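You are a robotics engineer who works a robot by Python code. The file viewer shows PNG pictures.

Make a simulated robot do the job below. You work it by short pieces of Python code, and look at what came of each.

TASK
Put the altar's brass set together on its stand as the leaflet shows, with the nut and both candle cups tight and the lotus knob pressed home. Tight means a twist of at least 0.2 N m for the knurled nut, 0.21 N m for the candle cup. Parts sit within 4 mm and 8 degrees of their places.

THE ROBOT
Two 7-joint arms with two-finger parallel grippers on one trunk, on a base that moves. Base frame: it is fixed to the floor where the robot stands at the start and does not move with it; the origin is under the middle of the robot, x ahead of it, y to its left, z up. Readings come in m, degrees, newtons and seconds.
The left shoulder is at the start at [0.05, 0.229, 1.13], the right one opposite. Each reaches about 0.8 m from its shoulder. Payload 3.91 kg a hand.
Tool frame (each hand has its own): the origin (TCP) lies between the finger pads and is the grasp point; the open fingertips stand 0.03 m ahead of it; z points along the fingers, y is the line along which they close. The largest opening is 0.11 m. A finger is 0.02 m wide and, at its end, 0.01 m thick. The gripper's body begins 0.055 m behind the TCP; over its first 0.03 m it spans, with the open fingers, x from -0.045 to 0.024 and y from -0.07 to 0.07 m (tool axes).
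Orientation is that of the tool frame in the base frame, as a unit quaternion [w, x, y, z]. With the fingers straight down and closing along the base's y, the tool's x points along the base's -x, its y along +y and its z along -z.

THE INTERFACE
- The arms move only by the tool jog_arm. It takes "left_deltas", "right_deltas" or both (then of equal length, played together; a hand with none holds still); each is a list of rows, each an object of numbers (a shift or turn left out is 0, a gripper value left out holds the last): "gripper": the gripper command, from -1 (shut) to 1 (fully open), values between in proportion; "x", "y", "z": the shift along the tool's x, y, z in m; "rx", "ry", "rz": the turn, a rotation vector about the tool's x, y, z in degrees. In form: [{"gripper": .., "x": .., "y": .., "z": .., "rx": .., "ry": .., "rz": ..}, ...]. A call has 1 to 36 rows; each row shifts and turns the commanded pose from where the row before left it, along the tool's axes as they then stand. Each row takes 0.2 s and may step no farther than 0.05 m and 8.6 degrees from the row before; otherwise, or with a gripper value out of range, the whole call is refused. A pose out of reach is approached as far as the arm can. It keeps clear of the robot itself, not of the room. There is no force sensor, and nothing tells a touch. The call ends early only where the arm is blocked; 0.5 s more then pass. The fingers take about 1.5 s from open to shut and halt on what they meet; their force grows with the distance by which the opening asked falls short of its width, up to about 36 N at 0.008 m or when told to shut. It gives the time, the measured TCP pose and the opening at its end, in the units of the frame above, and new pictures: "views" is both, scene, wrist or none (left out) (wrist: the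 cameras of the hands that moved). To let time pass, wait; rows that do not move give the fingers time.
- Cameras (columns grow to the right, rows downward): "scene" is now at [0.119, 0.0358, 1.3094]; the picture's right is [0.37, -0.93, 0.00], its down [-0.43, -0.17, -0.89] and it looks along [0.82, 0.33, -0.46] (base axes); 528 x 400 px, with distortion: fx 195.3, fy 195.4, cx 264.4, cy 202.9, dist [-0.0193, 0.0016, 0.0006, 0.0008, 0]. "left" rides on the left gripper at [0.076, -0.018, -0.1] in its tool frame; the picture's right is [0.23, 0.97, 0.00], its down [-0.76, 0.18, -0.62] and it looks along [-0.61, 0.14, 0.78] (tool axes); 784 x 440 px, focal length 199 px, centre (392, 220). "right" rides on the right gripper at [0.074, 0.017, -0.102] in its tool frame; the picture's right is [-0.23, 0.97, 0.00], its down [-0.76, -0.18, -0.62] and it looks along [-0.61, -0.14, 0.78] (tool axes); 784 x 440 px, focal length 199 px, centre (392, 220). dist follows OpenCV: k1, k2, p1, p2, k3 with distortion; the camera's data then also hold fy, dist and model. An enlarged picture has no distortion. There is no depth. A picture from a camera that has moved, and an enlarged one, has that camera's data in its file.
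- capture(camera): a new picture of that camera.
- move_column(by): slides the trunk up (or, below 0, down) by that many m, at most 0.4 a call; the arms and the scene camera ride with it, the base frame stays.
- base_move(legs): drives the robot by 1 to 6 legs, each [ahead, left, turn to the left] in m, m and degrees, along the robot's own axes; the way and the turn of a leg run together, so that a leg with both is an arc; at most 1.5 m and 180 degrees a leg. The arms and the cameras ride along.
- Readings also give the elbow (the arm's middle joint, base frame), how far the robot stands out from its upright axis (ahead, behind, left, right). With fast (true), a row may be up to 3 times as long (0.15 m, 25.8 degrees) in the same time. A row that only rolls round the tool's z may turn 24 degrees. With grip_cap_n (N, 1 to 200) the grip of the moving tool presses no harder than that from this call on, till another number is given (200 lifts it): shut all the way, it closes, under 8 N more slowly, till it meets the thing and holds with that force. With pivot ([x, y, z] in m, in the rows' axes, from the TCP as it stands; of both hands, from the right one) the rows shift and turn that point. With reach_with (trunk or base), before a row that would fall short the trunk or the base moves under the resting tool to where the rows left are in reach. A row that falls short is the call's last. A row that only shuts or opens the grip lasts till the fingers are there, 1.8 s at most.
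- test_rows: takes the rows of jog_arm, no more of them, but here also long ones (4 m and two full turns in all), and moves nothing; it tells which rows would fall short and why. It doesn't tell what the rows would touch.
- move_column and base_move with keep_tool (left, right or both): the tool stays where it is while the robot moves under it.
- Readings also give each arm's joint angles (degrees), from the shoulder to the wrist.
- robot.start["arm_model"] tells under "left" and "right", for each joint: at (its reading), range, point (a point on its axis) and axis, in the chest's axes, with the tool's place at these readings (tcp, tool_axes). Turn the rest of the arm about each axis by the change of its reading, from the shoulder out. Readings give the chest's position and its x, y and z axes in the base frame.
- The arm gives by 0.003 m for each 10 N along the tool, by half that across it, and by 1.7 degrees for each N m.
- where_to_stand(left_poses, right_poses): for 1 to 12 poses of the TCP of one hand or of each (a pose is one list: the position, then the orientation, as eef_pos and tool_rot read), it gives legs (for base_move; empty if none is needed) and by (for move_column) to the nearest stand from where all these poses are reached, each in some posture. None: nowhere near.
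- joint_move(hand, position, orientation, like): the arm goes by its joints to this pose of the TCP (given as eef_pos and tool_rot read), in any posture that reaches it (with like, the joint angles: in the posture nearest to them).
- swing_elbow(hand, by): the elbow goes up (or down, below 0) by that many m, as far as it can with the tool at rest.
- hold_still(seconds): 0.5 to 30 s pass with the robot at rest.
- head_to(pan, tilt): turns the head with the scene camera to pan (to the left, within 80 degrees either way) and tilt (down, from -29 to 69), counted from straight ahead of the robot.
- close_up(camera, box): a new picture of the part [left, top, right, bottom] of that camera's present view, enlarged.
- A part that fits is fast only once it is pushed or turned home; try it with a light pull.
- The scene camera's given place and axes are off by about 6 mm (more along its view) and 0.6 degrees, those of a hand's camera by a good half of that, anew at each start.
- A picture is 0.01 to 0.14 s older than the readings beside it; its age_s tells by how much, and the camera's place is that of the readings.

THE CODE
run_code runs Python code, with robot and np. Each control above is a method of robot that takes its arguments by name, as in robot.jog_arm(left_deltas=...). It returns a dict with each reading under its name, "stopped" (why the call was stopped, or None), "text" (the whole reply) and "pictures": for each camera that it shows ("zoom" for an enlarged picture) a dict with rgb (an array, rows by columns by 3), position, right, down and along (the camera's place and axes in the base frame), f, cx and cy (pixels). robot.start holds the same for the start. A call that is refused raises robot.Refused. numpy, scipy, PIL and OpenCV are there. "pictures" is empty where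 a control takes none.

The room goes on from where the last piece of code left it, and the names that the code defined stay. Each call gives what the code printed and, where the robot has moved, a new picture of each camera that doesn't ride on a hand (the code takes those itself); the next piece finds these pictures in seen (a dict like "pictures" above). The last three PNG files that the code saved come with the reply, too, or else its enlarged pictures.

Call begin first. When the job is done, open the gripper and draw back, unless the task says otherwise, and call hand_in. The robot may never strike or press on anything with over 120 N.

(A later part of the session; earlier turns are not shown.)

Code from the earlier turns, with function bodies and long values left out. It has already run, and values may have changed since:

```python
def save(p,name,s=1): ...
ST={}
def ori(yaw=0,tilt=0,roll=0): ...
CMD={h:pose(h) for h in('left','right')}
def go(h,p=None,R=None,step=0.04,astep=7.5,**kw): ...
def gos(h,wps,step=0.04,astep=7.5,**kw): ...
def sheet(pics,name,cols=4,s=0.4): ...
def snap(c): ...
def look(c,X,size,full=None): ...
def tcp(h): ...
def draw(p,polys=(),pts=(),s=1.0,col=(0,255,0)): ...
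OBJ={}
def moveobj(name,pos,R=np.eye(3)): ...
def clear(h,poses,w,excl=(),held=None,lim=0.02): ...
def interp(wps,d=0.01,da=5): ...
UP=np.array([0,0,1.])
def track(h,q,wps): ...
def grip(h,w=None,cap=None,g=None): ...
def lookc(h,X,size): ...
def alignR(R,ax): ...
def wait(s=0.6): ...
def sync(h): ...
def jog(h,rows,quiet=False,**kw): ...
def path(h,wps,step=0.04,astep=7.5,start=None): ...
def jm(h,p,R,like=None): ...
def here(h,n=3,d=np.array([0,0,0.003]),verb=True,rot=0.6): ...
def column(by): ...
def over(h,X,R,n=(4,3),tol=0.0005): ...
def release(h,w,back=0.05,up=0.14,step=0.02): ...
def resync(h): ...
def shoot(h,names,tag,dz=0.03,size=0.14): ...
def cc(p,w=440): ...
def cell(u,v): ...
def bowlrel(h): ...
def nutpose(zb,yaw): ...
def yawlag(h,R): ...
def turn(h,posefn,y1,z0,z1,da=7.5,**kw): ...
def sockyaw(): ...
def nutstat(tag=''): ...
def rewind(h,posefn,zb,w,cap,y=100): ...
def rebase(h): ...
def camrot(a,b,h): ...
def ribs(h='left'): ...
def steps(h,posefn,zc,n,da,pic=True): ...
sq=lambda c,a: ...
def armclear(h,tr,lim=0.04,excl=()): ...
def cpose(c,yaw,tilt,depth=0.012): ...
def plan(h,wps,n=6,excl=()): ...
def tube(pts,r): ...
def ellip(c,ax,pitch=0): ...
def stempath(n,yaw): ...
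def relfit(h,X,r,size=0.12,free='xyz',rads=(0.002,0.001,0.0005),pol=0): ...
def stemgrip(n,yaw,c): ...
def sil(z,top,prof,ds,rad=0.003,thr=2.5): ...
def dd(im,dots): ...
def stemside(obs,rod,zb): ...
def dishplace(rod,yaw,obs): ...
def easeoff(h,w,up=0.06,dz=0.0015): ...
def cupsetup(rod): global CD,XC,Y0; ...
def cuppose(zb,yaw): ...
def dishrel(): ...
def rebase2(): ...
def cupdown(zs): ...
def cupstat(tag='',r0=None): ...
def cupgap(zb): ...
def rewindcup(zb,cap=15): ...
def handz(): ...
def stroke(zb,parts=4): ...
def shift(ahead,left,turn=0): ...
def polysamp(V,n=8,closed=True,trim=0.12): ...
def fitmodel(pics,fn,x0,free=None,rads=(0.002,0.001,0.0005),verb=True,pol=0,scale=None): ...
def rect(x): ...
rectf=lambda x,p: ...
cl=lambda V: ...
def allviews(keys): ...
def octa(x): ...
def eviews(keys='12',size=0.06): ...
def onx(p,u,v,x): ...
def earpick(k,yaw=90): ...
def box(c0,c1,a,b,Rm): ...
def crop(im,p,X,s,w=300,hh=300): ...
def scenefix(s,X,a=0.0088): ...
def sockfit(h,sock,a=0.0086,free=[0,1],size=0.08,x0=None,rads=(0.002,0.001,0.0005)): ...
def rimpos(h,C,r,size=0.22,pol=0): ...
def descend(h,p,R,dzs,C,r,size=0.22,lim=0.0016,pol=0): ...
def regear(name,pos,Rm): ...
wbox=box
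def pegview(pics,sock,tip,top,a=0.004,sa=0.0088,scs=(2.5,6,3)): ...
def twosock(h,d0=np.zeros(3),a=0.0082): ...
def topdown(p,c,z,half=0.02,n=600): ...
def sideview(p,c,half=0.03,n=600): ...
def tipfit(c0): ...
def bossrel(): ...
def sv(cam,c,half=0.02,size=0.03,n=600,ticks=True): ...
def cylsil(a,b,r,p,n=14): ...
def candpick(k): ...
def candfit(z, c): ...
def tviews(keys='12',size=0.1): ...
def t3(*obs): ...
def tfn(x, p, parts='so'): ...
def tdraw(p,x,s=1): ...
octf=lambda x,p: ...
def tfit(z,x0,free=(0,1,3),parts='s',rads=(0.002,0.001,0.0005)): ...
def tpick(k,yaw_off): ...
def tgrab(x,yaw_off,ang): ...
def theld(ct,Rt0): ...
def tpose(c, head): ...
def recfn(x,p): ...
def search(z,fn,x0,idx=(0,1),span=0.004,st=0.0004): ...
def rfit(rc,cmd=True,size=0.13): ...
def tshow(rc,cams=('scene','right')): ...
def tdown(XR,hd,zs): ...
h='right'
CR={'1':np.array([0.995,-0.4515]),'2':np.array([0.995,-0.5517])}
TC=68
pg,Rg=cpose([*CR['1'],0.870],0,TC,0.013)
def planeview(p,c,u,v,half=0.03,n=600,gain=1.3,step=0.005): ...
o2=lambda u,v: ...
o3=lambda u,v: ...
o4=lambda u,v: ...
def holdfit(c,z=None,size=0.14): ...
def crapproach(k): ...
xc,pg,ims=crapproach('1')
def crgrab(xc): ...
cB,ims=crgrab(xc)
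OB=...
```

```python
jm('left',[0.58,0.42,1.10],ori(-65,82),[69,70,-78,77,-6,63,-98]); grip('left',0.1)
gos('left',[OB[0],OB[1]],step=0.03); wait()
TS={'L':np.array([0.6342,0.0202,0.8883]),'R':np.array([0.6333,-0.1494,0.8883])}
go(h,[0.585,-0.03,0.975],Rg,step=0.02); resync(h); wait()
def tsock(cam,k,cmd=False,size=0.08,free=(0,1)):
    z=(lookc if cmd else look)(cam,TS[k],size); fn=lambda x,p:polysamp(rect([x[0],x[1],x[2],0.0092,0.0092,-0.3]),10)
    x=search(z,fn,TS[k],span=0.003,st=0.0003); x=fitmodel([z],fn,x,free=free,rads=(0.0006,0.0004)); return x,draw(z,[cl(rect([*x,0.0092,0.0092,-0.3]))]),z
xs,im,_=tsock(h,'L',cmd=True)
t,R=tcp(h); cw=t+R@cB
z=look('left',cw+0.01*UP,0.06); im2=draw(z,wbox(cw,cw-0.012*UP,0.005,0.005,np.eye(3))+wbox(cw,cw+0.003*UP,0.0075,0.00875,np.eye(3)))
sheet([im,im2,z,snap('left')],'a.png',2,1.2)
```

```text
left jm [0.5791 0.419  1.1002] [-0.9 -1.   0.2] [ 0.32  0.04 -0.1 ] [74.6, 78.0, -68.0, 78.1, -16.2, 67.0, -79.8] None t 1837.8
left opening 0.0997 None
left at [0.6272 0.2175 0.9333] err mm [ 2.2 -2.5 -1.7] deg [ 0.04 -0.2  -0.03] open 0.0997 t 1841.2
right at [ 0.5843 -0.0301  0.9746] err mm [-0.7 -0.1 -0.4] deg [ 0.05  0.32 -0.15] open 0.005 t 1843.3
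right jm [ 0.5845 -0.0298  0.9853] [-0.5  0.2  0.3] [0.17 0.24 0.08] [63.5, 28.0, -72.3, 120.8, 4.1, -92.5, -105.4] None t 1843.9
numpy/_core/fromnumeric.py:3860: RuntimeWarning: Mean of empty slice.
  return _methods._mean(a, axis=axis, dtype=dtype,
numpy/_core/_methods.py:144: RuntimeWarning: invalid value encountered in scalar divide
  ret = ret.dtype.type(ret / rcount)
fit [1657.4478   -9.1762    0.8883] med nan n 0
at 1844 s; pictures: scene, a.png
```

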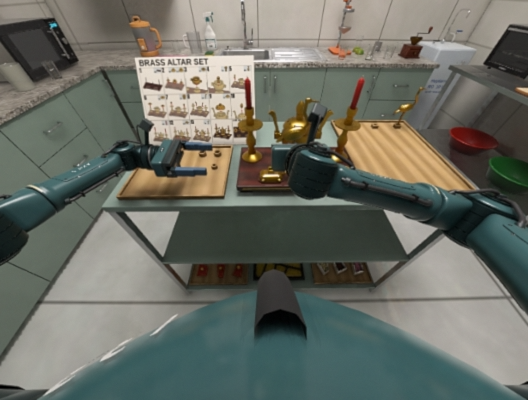

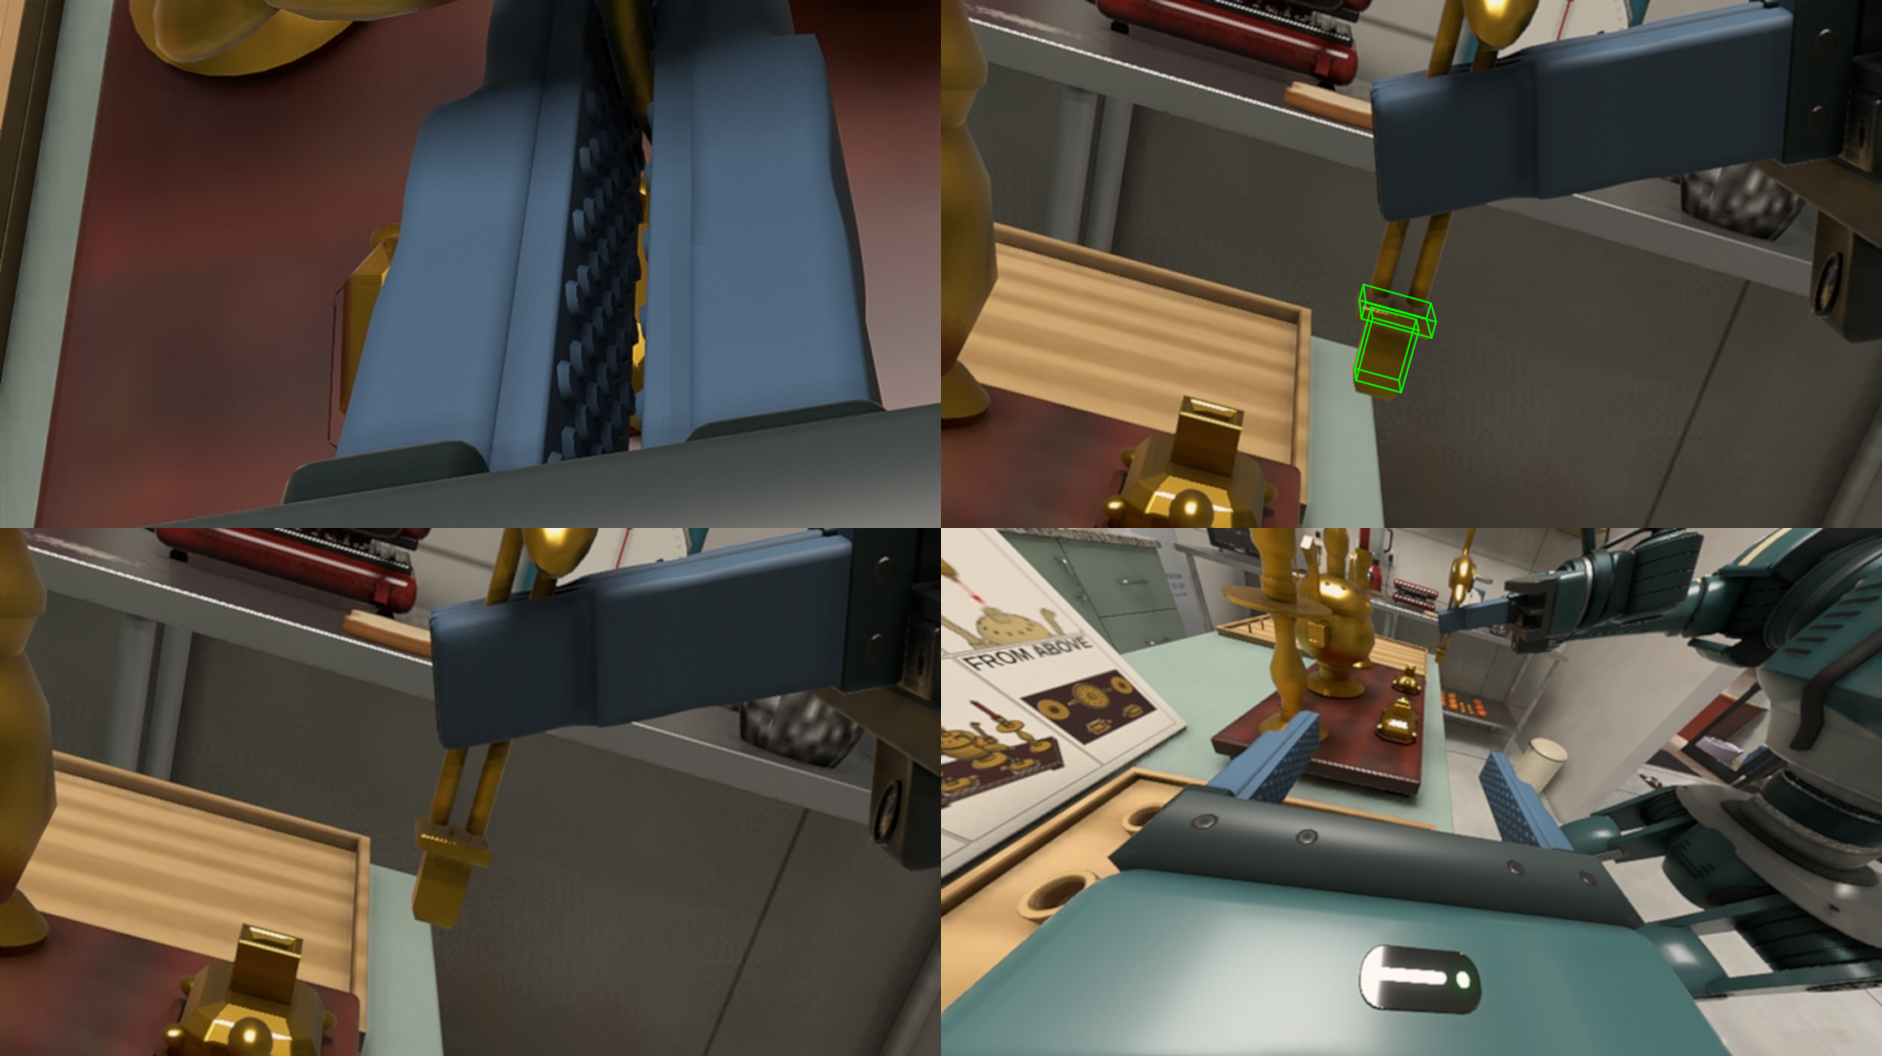

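```python
Rc_=ori(-0.3,TC)
def crpose(cw): return np.array(cw)-Rc_@cB
go(h,crpose(TS['L']+0.045*UP),Rc_,step=0.015); go(h,crpose(TS['L']+0.0195*UP),Rc_,step=0.008); wait()
c=TS['L']+0.012*UP
ims=[sv('left',c,half=0.025,size=0.04,n=750)]
gos('left',[(OB[1][0]+[-0.03,0.0,0.01],ori(-75,86)),OB[2]],step=0.025); wait()
ims.append(sv('left',c,half=0.025,size=0.04,n=750)); sheet(ims,'a.png',2,1.2); sheet([look('scene',c,0.05),snap('left')],'b.png',2,1)
```

```text
right at [0.6172 0.022  0.971 ] err mm [-1.2 -0.  -1.2] deg [0.08 0.06 0.05] open 0.005 t 1845.9
right at [0.6172 0.0221 0.9451] err mm [-1.2  0.1 -1.6] deg [0.06 0.16 0.31] open 0.005 t 1847.2
left right dir [-1.  0.  0.] elev 20.3 px/mm 15.0
left at [0.55   0.1708 0.9503] err mm [0.  0.8 0.3] deg [-0.04  0.1   0.1 ] open 0.0997 t 1849.2
left right dir [-0.88 -0.48  0.  ] elev 25.3 px/mm 15.0
at 1850 s; pictures: scene, a.png, b.png
```

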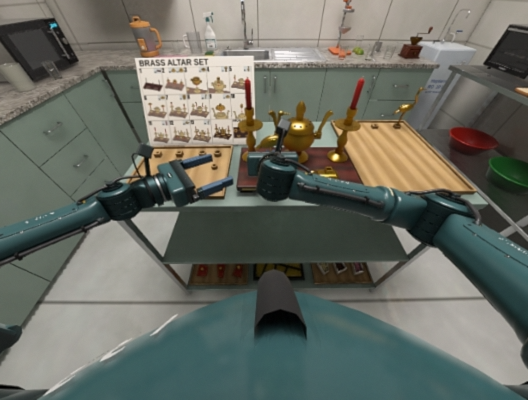

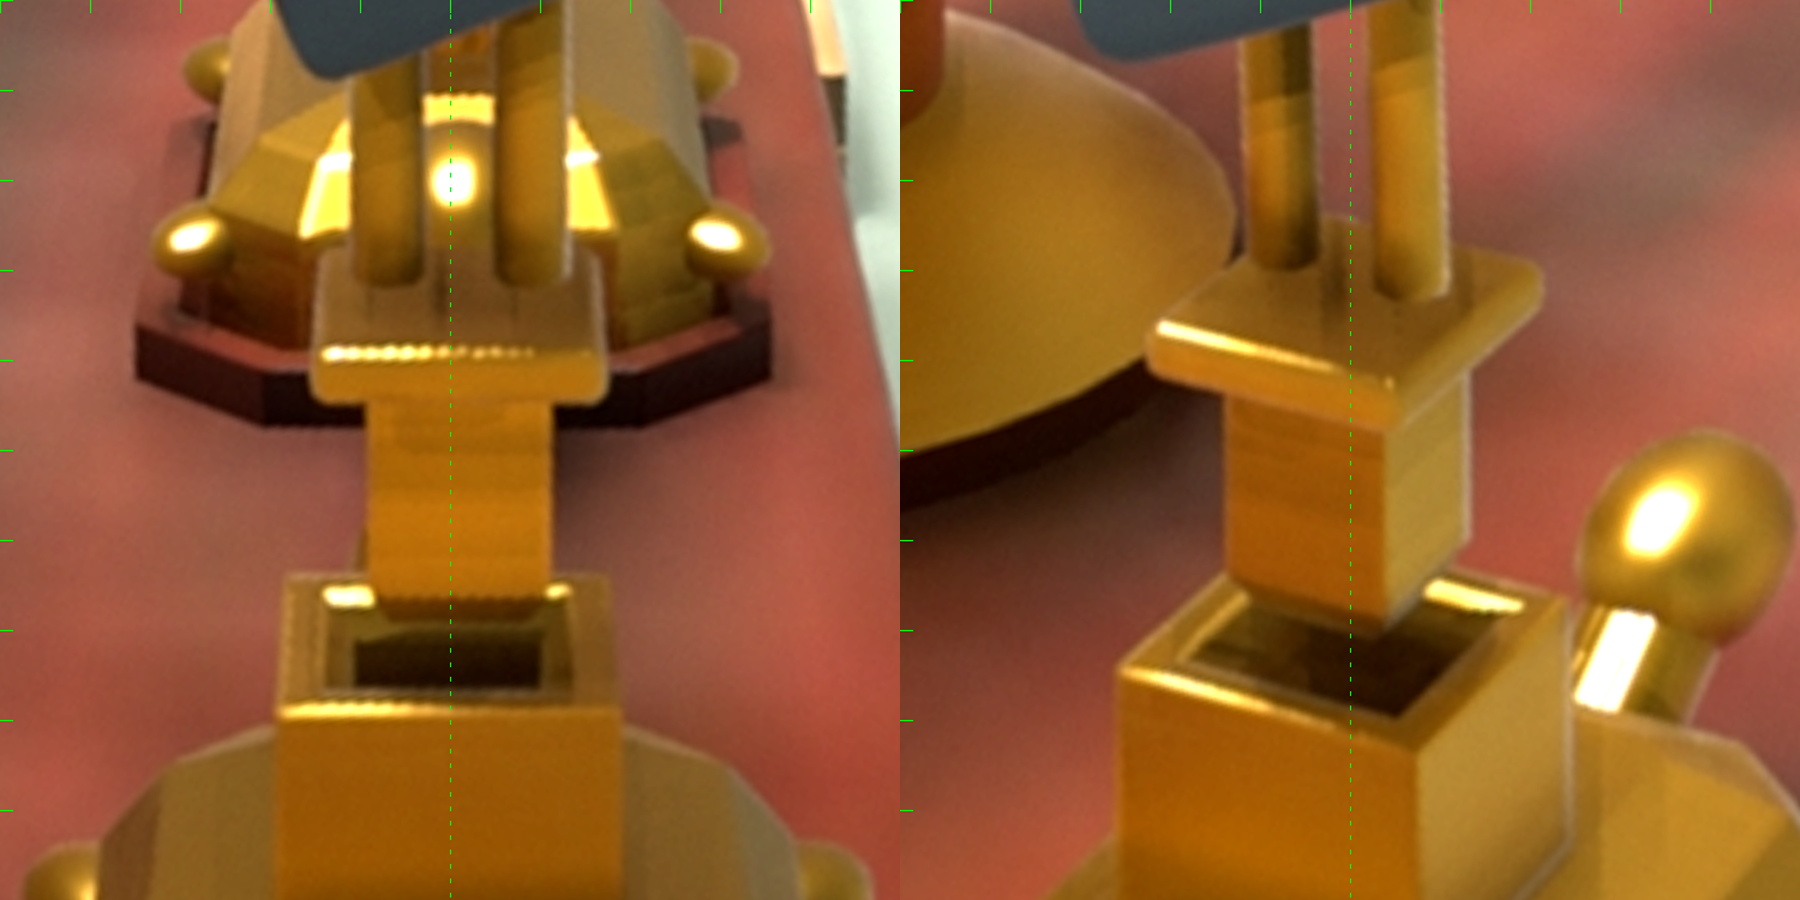

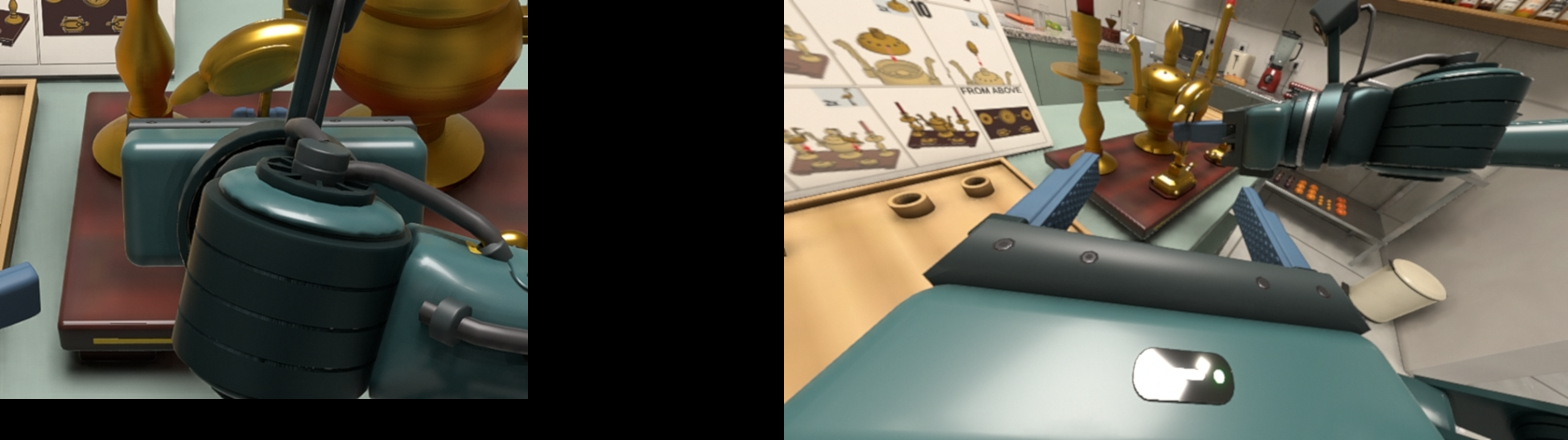

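```python
def crdown(hh,p0,R,dzs,obs,c,lim=0.002):
    ims=[]
    for dz in dzs:
        go(hh,p0+dz*UP,R,step=0.003,quiet=True); wait(); e=tcp(hh)[0]-p0-dz*UP; print(dz,np.round(e*1000,1)); 
        ims.append(sideview(look(obs,c,0.04),c,0.025,400))
        if e[2]-E0>lim: break
    return ims
E0=-0.001
p0=CMD[h][0]+[0.0006,-0.0006,0]
ims=crdown(h,p0,Rc_,[-0.004,-0.008,-0.011,-0.014,-0.0165,-0.0185,-0.0205],'left',c); sheet(ims,'a.png',4,1.1)
```

```text
-0.004 [-0.3 -1.3 -1.7]
-0.008 [-0.2 -0.1 -0.9]
-0.011 [-0.1 -1.1  0.2]
-0.014 [-1.1 -0.  -1.2]
-0.0165 [-0.8  0.6 -0. ]
-0.0185 [0.3 0.3 0.9]
-0.0205 [-1.1  0.2  2.7]
at 1858 s; pictures: scene, a.png
```

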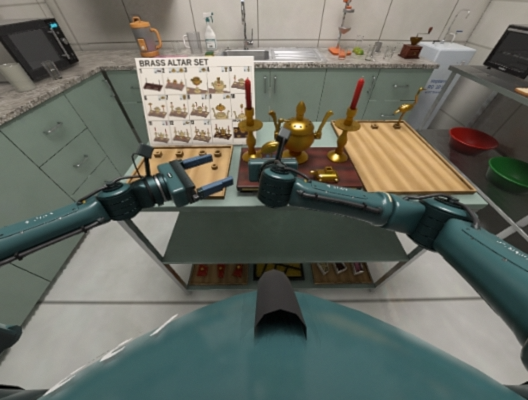

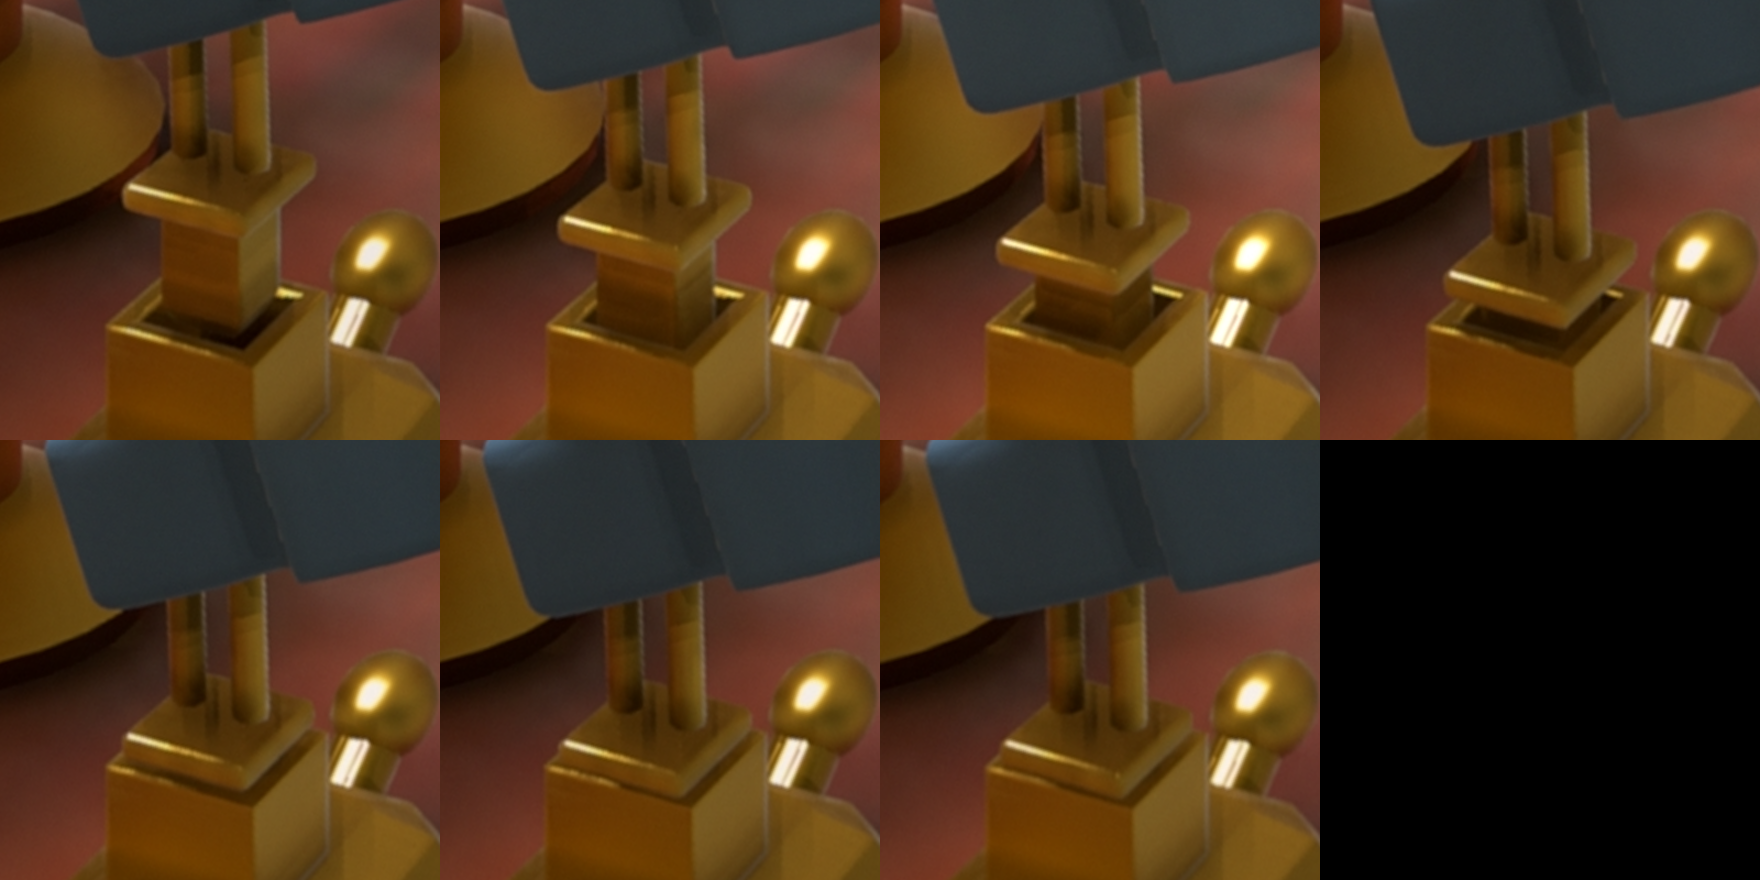

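```python
def crrelease():
    p,R=CMD[h]; go(h,p+0.003*UP,quiet=True); grip(h,0.022); wait(); p,R=CMD[h]; go(h,p-0.03*R[:,2],step=0.008); go(h,p-0.07*R[:,2],step=0.015); wait()
crrelease()
o=OBJ['crane1']; print(o['R']); moveobj('crane1',[0.6342,0.0202,0.826+0.0468])
cc=np.array([0.6342,0.0202,0.955])
fr=look(h,cc,0.2)
gos('left',[(OB[1][0]+[-0.03,0.04,0.02],ori(-75,86)),(OB[1][0]+[0,0.05,0.0],OB[1][1])],step=0.025); wait()
sheet([planeview(fr,cc,[0,-1,0],UP,0.085,800,step=0.01),planeview(look('left',cc,0.12),cc,[-1,0,0],UP,0.085,800,step=0.01)],'a.png',2,1.1)
print(fr['position'],snap('left')['position'])
```

```text
right opening 0.0216 None
right at [0.5906 0.0214 0.9395] err mm [-0.6 -0.2 -0.9] deg [ 0.16  0.15 -0.04] open 0.0216 t 1861.0
right at [0.5529 0.0214 0.9543] err mm [-1.3 -0.4 -1.1] deg [ 0.11  0.06 -0.2 ] open 0.0216 t 1862.0
[[1. 0. 0.]
 [0. 1. 0.]
 [0. 0. 1.]]
left at [0.6255 0.2711 0.935 ] err mm [0.5 1.1 0. ] deg [0.07 0.02 0.2 ] open 0.0997 t 1864.5
[0.4857 0.002  1.0602] [0.6337 0.3644 1.0091]
at 1865 s; pictures: scene, a.png
```

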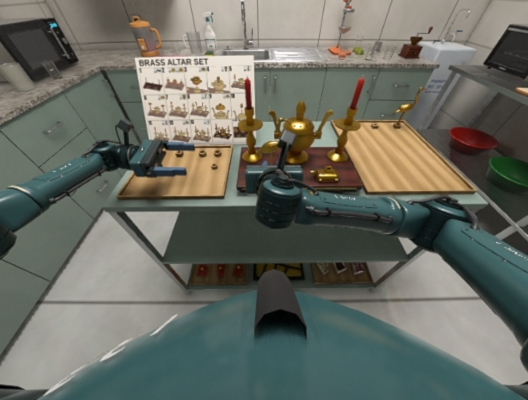

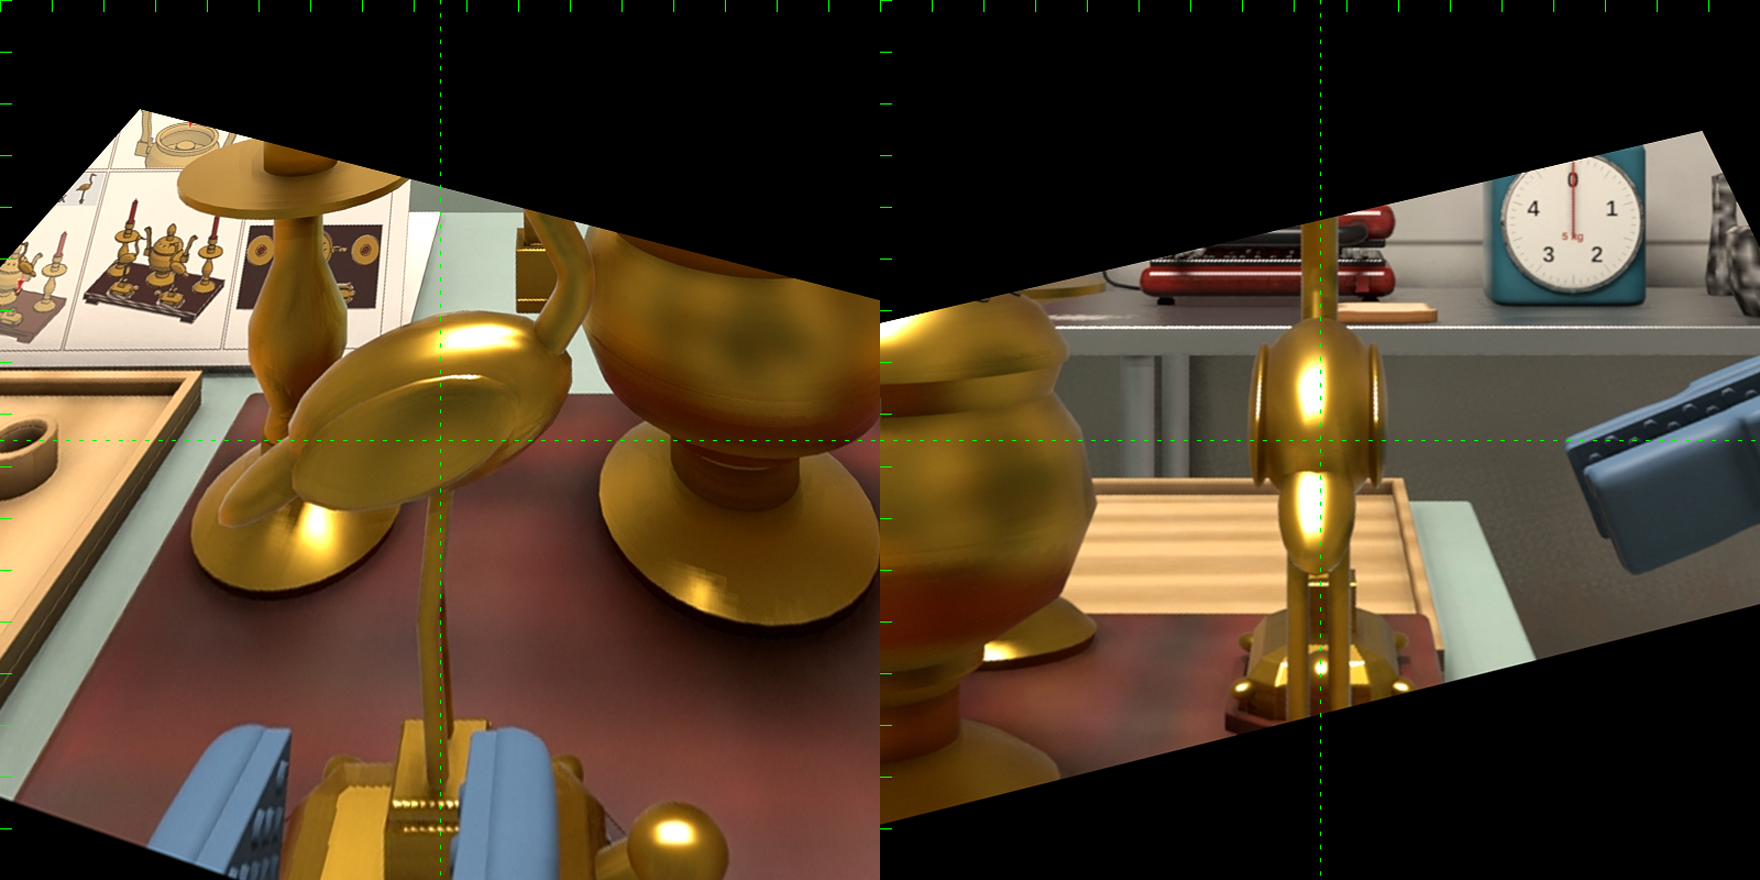

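```python
gos(h,[([0.53,-0.02,1.02],Rc_),([0.52,-0.14,1.16],ori(0,50))],step=0.035)
gos('left',[([0.515,0.33,0.95],ori(-88,86))],step=0.03)
column(0.07)
shift(0.12,0)
TT=22
def toppose(sock,head,dz=0.0):   # head: direction the crane faces
    d=np.array([np.cos(np.radians(head)),np.sin(np.radians(head)),0]); return cpose(sock-0.0053*d+(0.0727+dz)*UP,head,TT,0.014)
wl=toppose(TS['L'],-90.3); wr=toppose(TS['R'],89.7)
mid=[toppose(np.array([0.625,-0.065+0.085*np.cos(np.radians(a)),0.8883]),-90.3+a,0.04) for a in (30,60,90,120,150)]
wps=[(wl[0]+0.12*UP,wl[1]),wl,toppose(TS['L'],-90.3,0.04)]+mid+[toppose(TS['R'],89.7,0.04),wr]
print(clear(h,[(wl[0]-k*0.015*wl[1][:,2],wl[1]) for k in range(8)],0.046,lim=0.035,excl=('table',)))
print(clear(h,interp(wps[1:],0.02,8),0.046,lim=0.035,excl=('crane1','table')))
r=plan(h,wps,n=6,excl=('crane1',)); print(tcp(h)[0],ST['right_joint angles'])
```

```text
right at [ 0.5168 -0.1382  1.1585] err mm [-3.2  1.8 -1.5] deg [-0.02 -0.12  0.08] open 0.0216 t 1867.3
left at [0.5155 0.3279 0.9499] err mm [ 0.5 -2.1 -0.1] deg [0.13 0.06 0.38] open 0.0997 t 1868.7
chest [0.0684 0.0394 1.1728] None
None
base [ 0.1883  0.0429 -0.4   ] chest [0.1885 0.0401 1.1733]
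{'fing-crane1': np.float64(7.7), 'body-crane1': np.float64(22.9), 'body-cup2': np.float64(24.0), 'body-cand1': np.float64(29.9)}
{'body-cup2': np.float64(24.0), 'body-cand1': np.float64(29.9), 'body-cand2': np.float64(30.4), 'body-cup1': np.float64(24.6)}
margin 10 [ 125.   -4. -119.   77.  -56.   94.  155.] -> [ 92.  57. -97. 106. -75.  69. -45.] elbow z 1.18 {}
margin 0 [ 116.    0. -106.   77.  112. -103.  -20.] -> [  68.   55.  -66.  106.   95.  -82. -172.] elbow z 1.11 {}
[ 0.6371 -0.1399  1.2273] [94.1, 45.1, -55.0, 125.7, 63.8, -106.1, -113.4]
at 1873 s; pictures: scene
```

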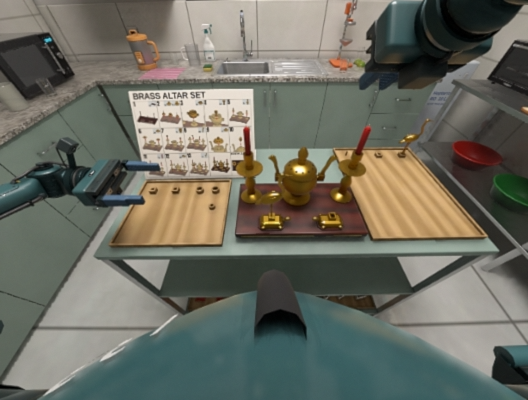

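```python
go(h,[0.64,-0.40,1.28],ori(0,50),step=0.04)
jm(h,[0.64,-0.42,1.26],ori(0,25),[100,70,-75,100,-85,100,20]); grip(h,0.046)
t=track(h,np.array(ST['right_joint angles']),[CMD[h],(np.array([0.62,-0.1,1.17]),ori(-40,15)),(wl[0]+0.14*UP,wl[1])]); print([(round(a[0]),np.round(a[1])) for a in t][::2])
gos(h,[(np.array([0.62,-0.1,1.17]),ori(-40,15)),(wl[0]-0.14*wl[1][:,2],wl[1])],step=0.035)
go(h,wl[0]-0.075*wl[1][:,2],wl[1],step=0.02); resync(h); go(h,wl[0]-0.05*wl[1][:,2],wl[1],step=0.012); wait()
cc=np.array([0.6342,0.0202,0.975])
ims=[planeview(look('scene',cc,0.07),cc,[0,-1,0],UP,0.085,700,step=0.01),planeview(look('left',cc,0.12),cc,[-1,0,0],UP,0.085,700,step=0.01)]
sheet(ims,'a.png',2,1.2); z=lookc(h,cc,0.16); save(draw(z,[cl(rect([*TS['L'],0.0092,0.0092,0])),np.array([[0.6342,0.06,0.961],[0.6342,-0.02,0.961]])]),'b.png',1.3); print(ST['right_joint angles'])
```

```text
right at [ 0.6402 -0.4012  1.2803] err mm [ 0.2 -1.2  0.3] deg [-0.   -0.02  0.08] open 0.0216 t 1874.9
right jm [ 0.6404 -0.4201  1.259 ] [ 0.4 -0.1 -1. ] [ 0.19  0.1  -0.03] [128.5, 70.6, -89.6, 85.3, -86.2, 103.4, 14.9] None t 1880.8
right opening 0.0458 None
[(12, array([128.,  71., -89.,  85., -86., 103.,  15.])), (13, array([127.,  58., -94., 105., -82., 102.,  65.])), (18, array([ 127.,   32., -101.,  103.,  -72.,   97.,  107.])), (17, array([ 125.,   -3., -115.,   75.,  -57.,   98.,  155.]))]
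right at [0.636  0.0852 1.1065] err mm [1.4 1.3 0.9] deg [-0.07  0.05 -0.11] open 0.0458 t 1885.4
right at [0.6332 0.0589 1.0437] err mm [-1.3 -0.7 -1.7] deg [ 0.07 -0.1   0.08] open 0.0458 t 1886.6
right jm [0.6337 0.0581 1.0555] [-0.7 -1.5  0.1] [ 0.07 -0.1   0.08] [115.3, -6.3, -112.4, 73.2, -65.1, 96.2, 160.5] None t 1887.3
right at [0.6357 0.0491 1.0227] err mm [ 1.4 -1.1  0.5] deg [ 0.07 -0.1   0.08] open 0.0458 t 1888.4
[112.6, -5.2, -114.6, 75.9, -67.2, 92.7, 162.0]
at 1889 s; pictures: scene, a.png, b.png
```

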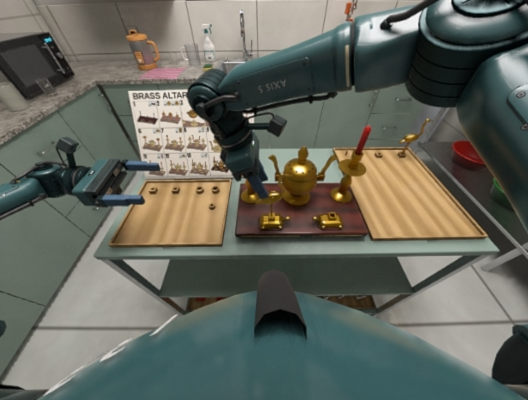

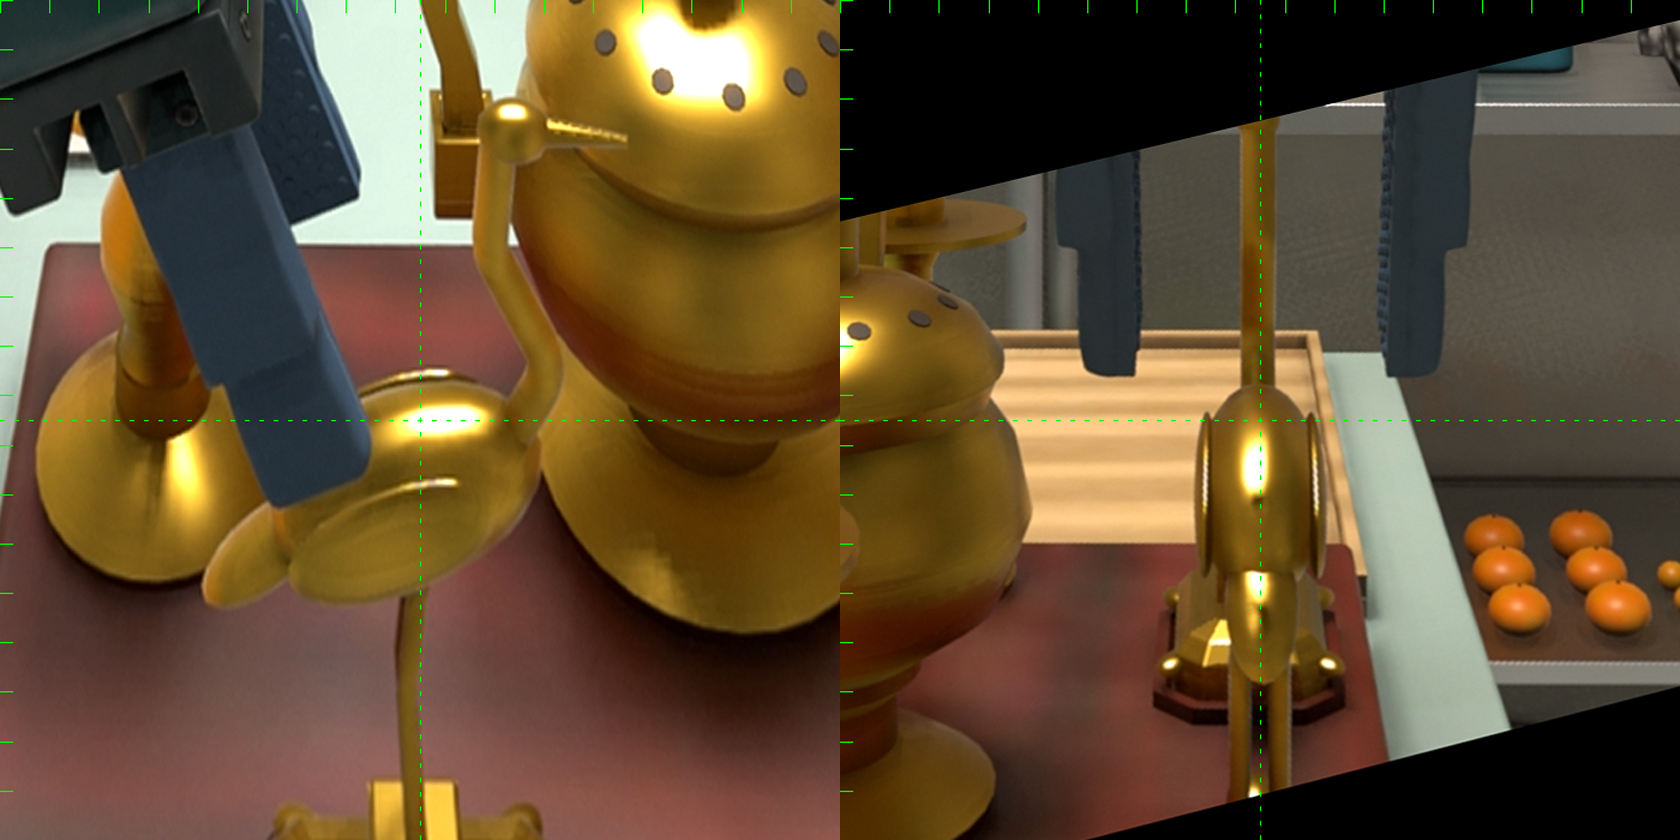

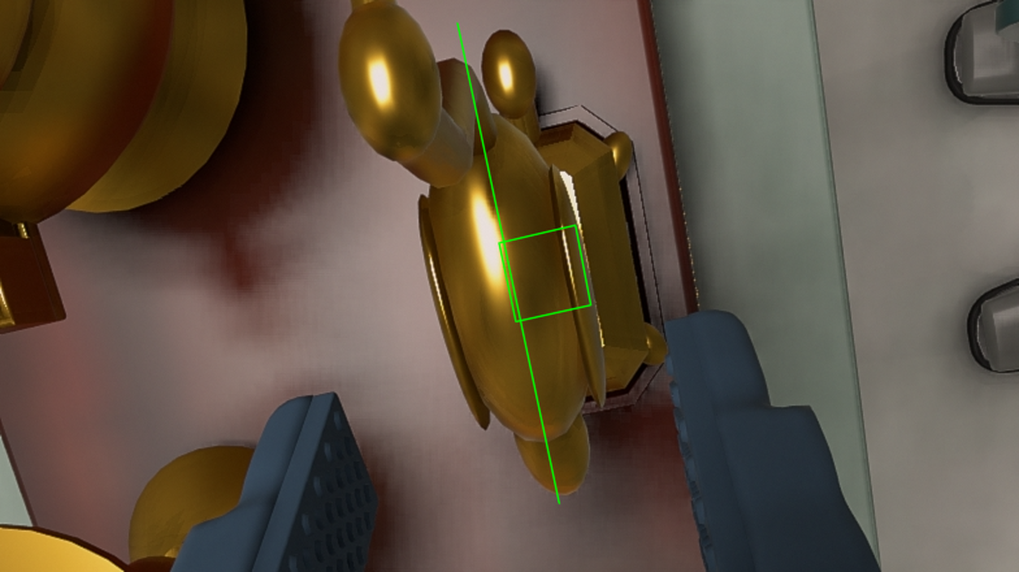

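```python
go(h,wl[0],wl[1],step=0.01); wait()
cc=np.array([0.6342,0.0202,0.94])
two=lambda cc,hf=0.07:[planeview(look('scene',cc,0.06),cc,[0,-1,0],UP,hf,560,step=0.01),planeview(look('left',cc,0.1),cc,[-1,0,0],UP,hf,560,step=0.01)]
ims=two(cc)
grip(h,g=-1,cap=32); wait(); ims+=two(cc)
go(h,wl[0]+0.006*UP,wl[1],step=0.002); wait(); ims+=two(cc)
sheet(ims[0::2]+ims[1::2],'a.png',3,1.1)
```

```text
right at [0.6352 0.0304 0.976 ] err mm [ 0.9 -1.1  0.2] deg [ 0.07 -0.1   0.08] open 0.0458 t 1890.5
right opening 0.0248 None
right at [0.6341 0.0318 0.982 ] err mm [-0.1  0.3  0.2] deg [ 0.16 -0.03  0.07] open 0.0248 t 1893.6
at 1894 s; pictures: scene, a.png
```

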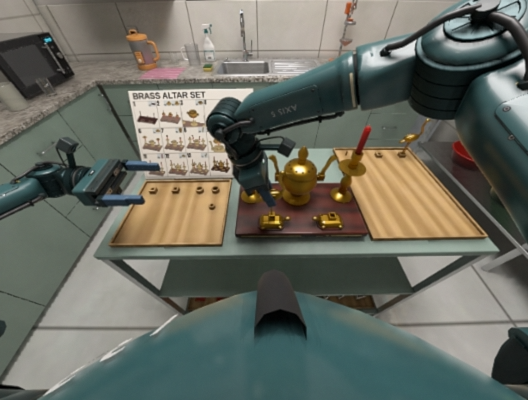

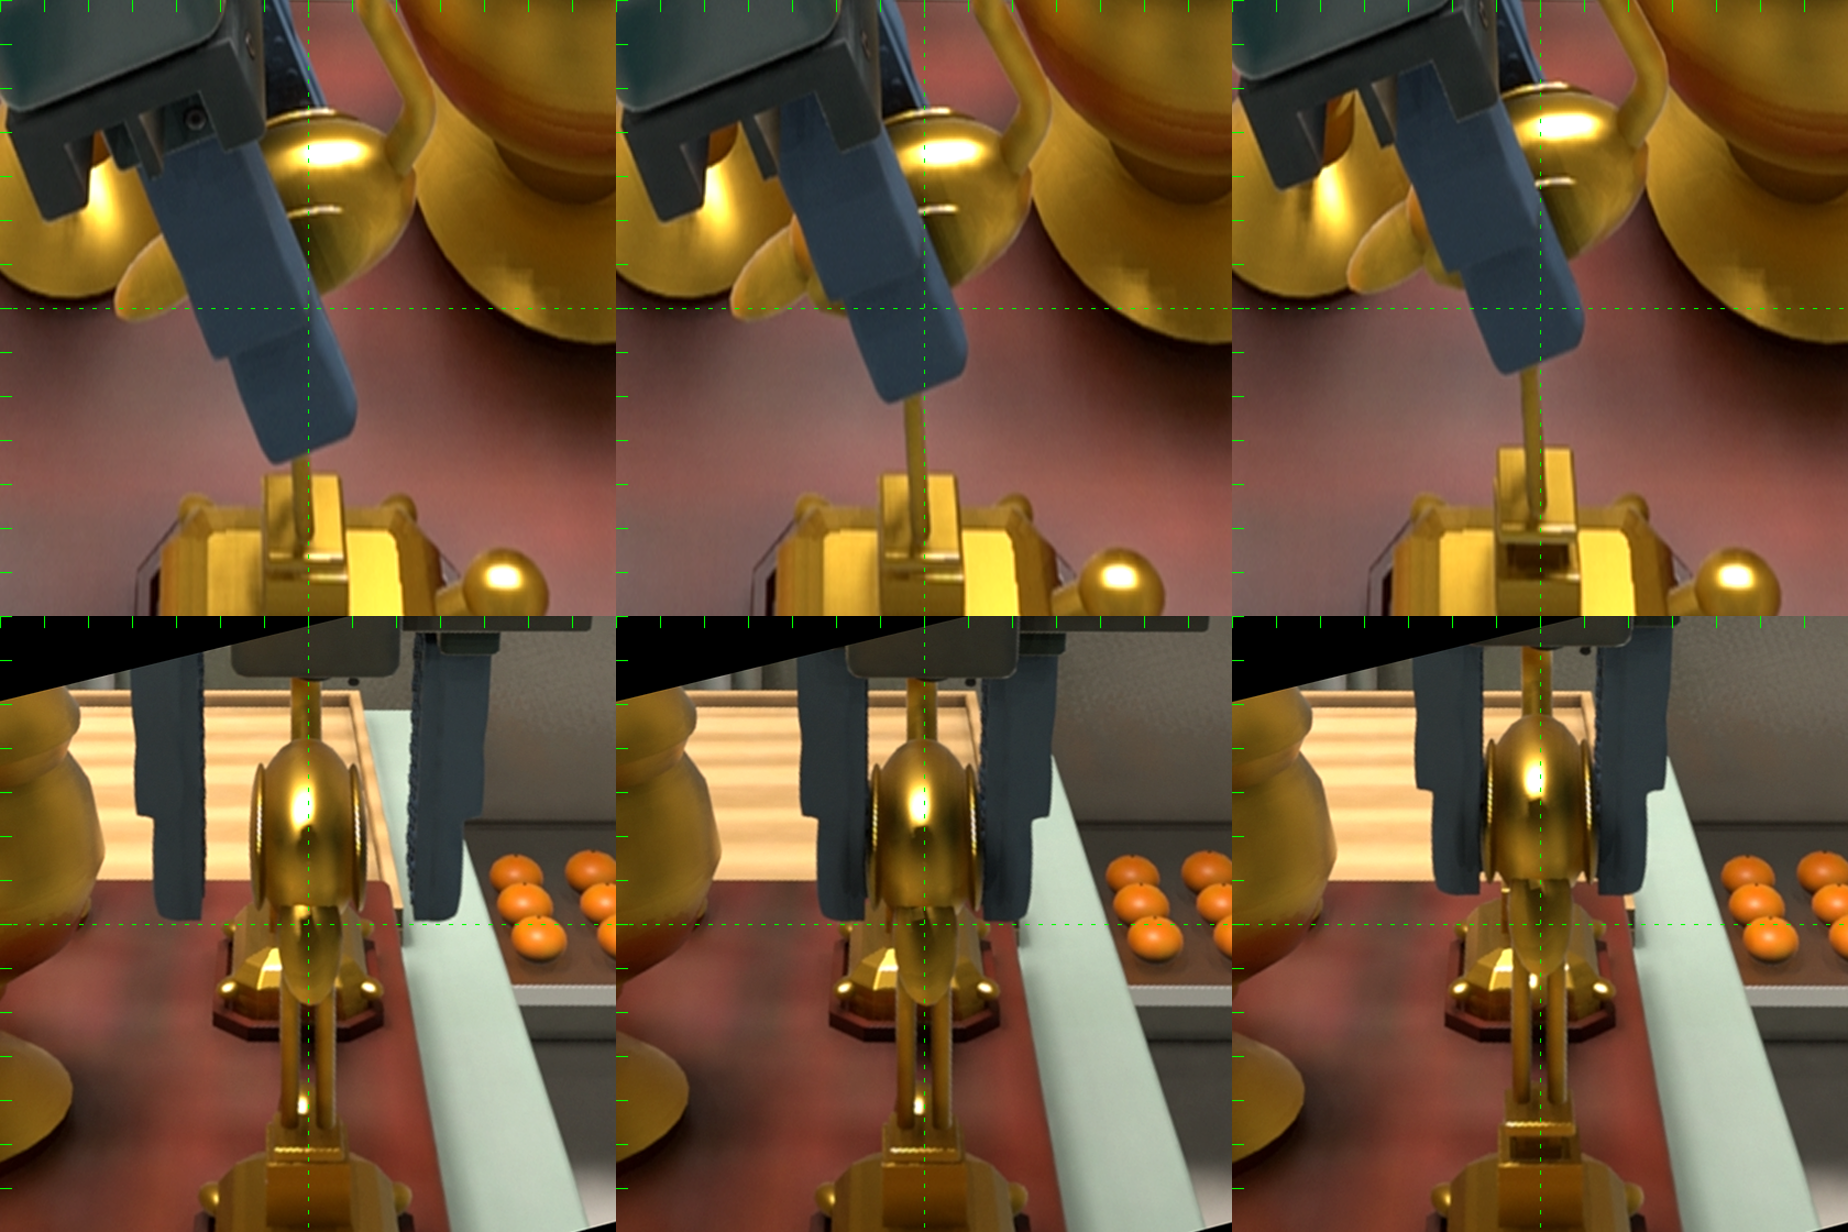

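```python
go(h,wl[0]+0.018*UP,wl[1],step=0.003)
gos(h,[toppose(TS['L'],-90.3,0.04)]+mid+[toppose(TS['R'],89.7,0.04)],step=0.015,astep=5); resync(h)
go(h,*toppose(TS['R'],89.7,0.0195),step=0.008); wait()
c=TS['R']+0.012*UP
sheet([sv('scene',c,half=0.025,size=0.03,n=750),sv('left',c,half=0.025,size=0.03,n=750)],'a.png',2,1.2)
sheet(two(TS['R']+0.06*UP,0.085),'b.png',2,1.2); print(ST['right_joint angles'],ST['right_opening'])
```

```text
right at [0.6342 0.0307 0.9928] err mm [-0.  -0.8 -1. ] deg [ 0.16 -0.03  0.07] open 0.0248 t 1895.5
right at [ 0.6336 -0.1608  1.0167] err mm [ 0.3 -0.1  0.9] deg [-0.14  0.16  0.26] open 0.0248 t 1904.0
right jm [ 0.6332 -0.1613  1.0251] [-0.  -0.6 -0.7] [-0.07  0.1   0.08] [110.0, 55.8, -110.2, 105.7, -64.3, 68.0, -46.6] None t 1904.8
right at [ 0.6334 -0.1605  0.9958] err mm [0.2 0.2 0.5] deg [-0.07  0.1   0.08] open 0.0248 t 1905.9
scene right dir [-0.51 -0.86  0.  ] elev 47.3 px/mm 15.0
left right dir [-1.    0.02  0.  ] elev 18.7 px/mm 15.0
[106.6, 55.8, -111.3, 106.2, -67.0, 64.6, -46.9] 0.0248
at 1907 s; pictures: scene, a.png, b.png
```

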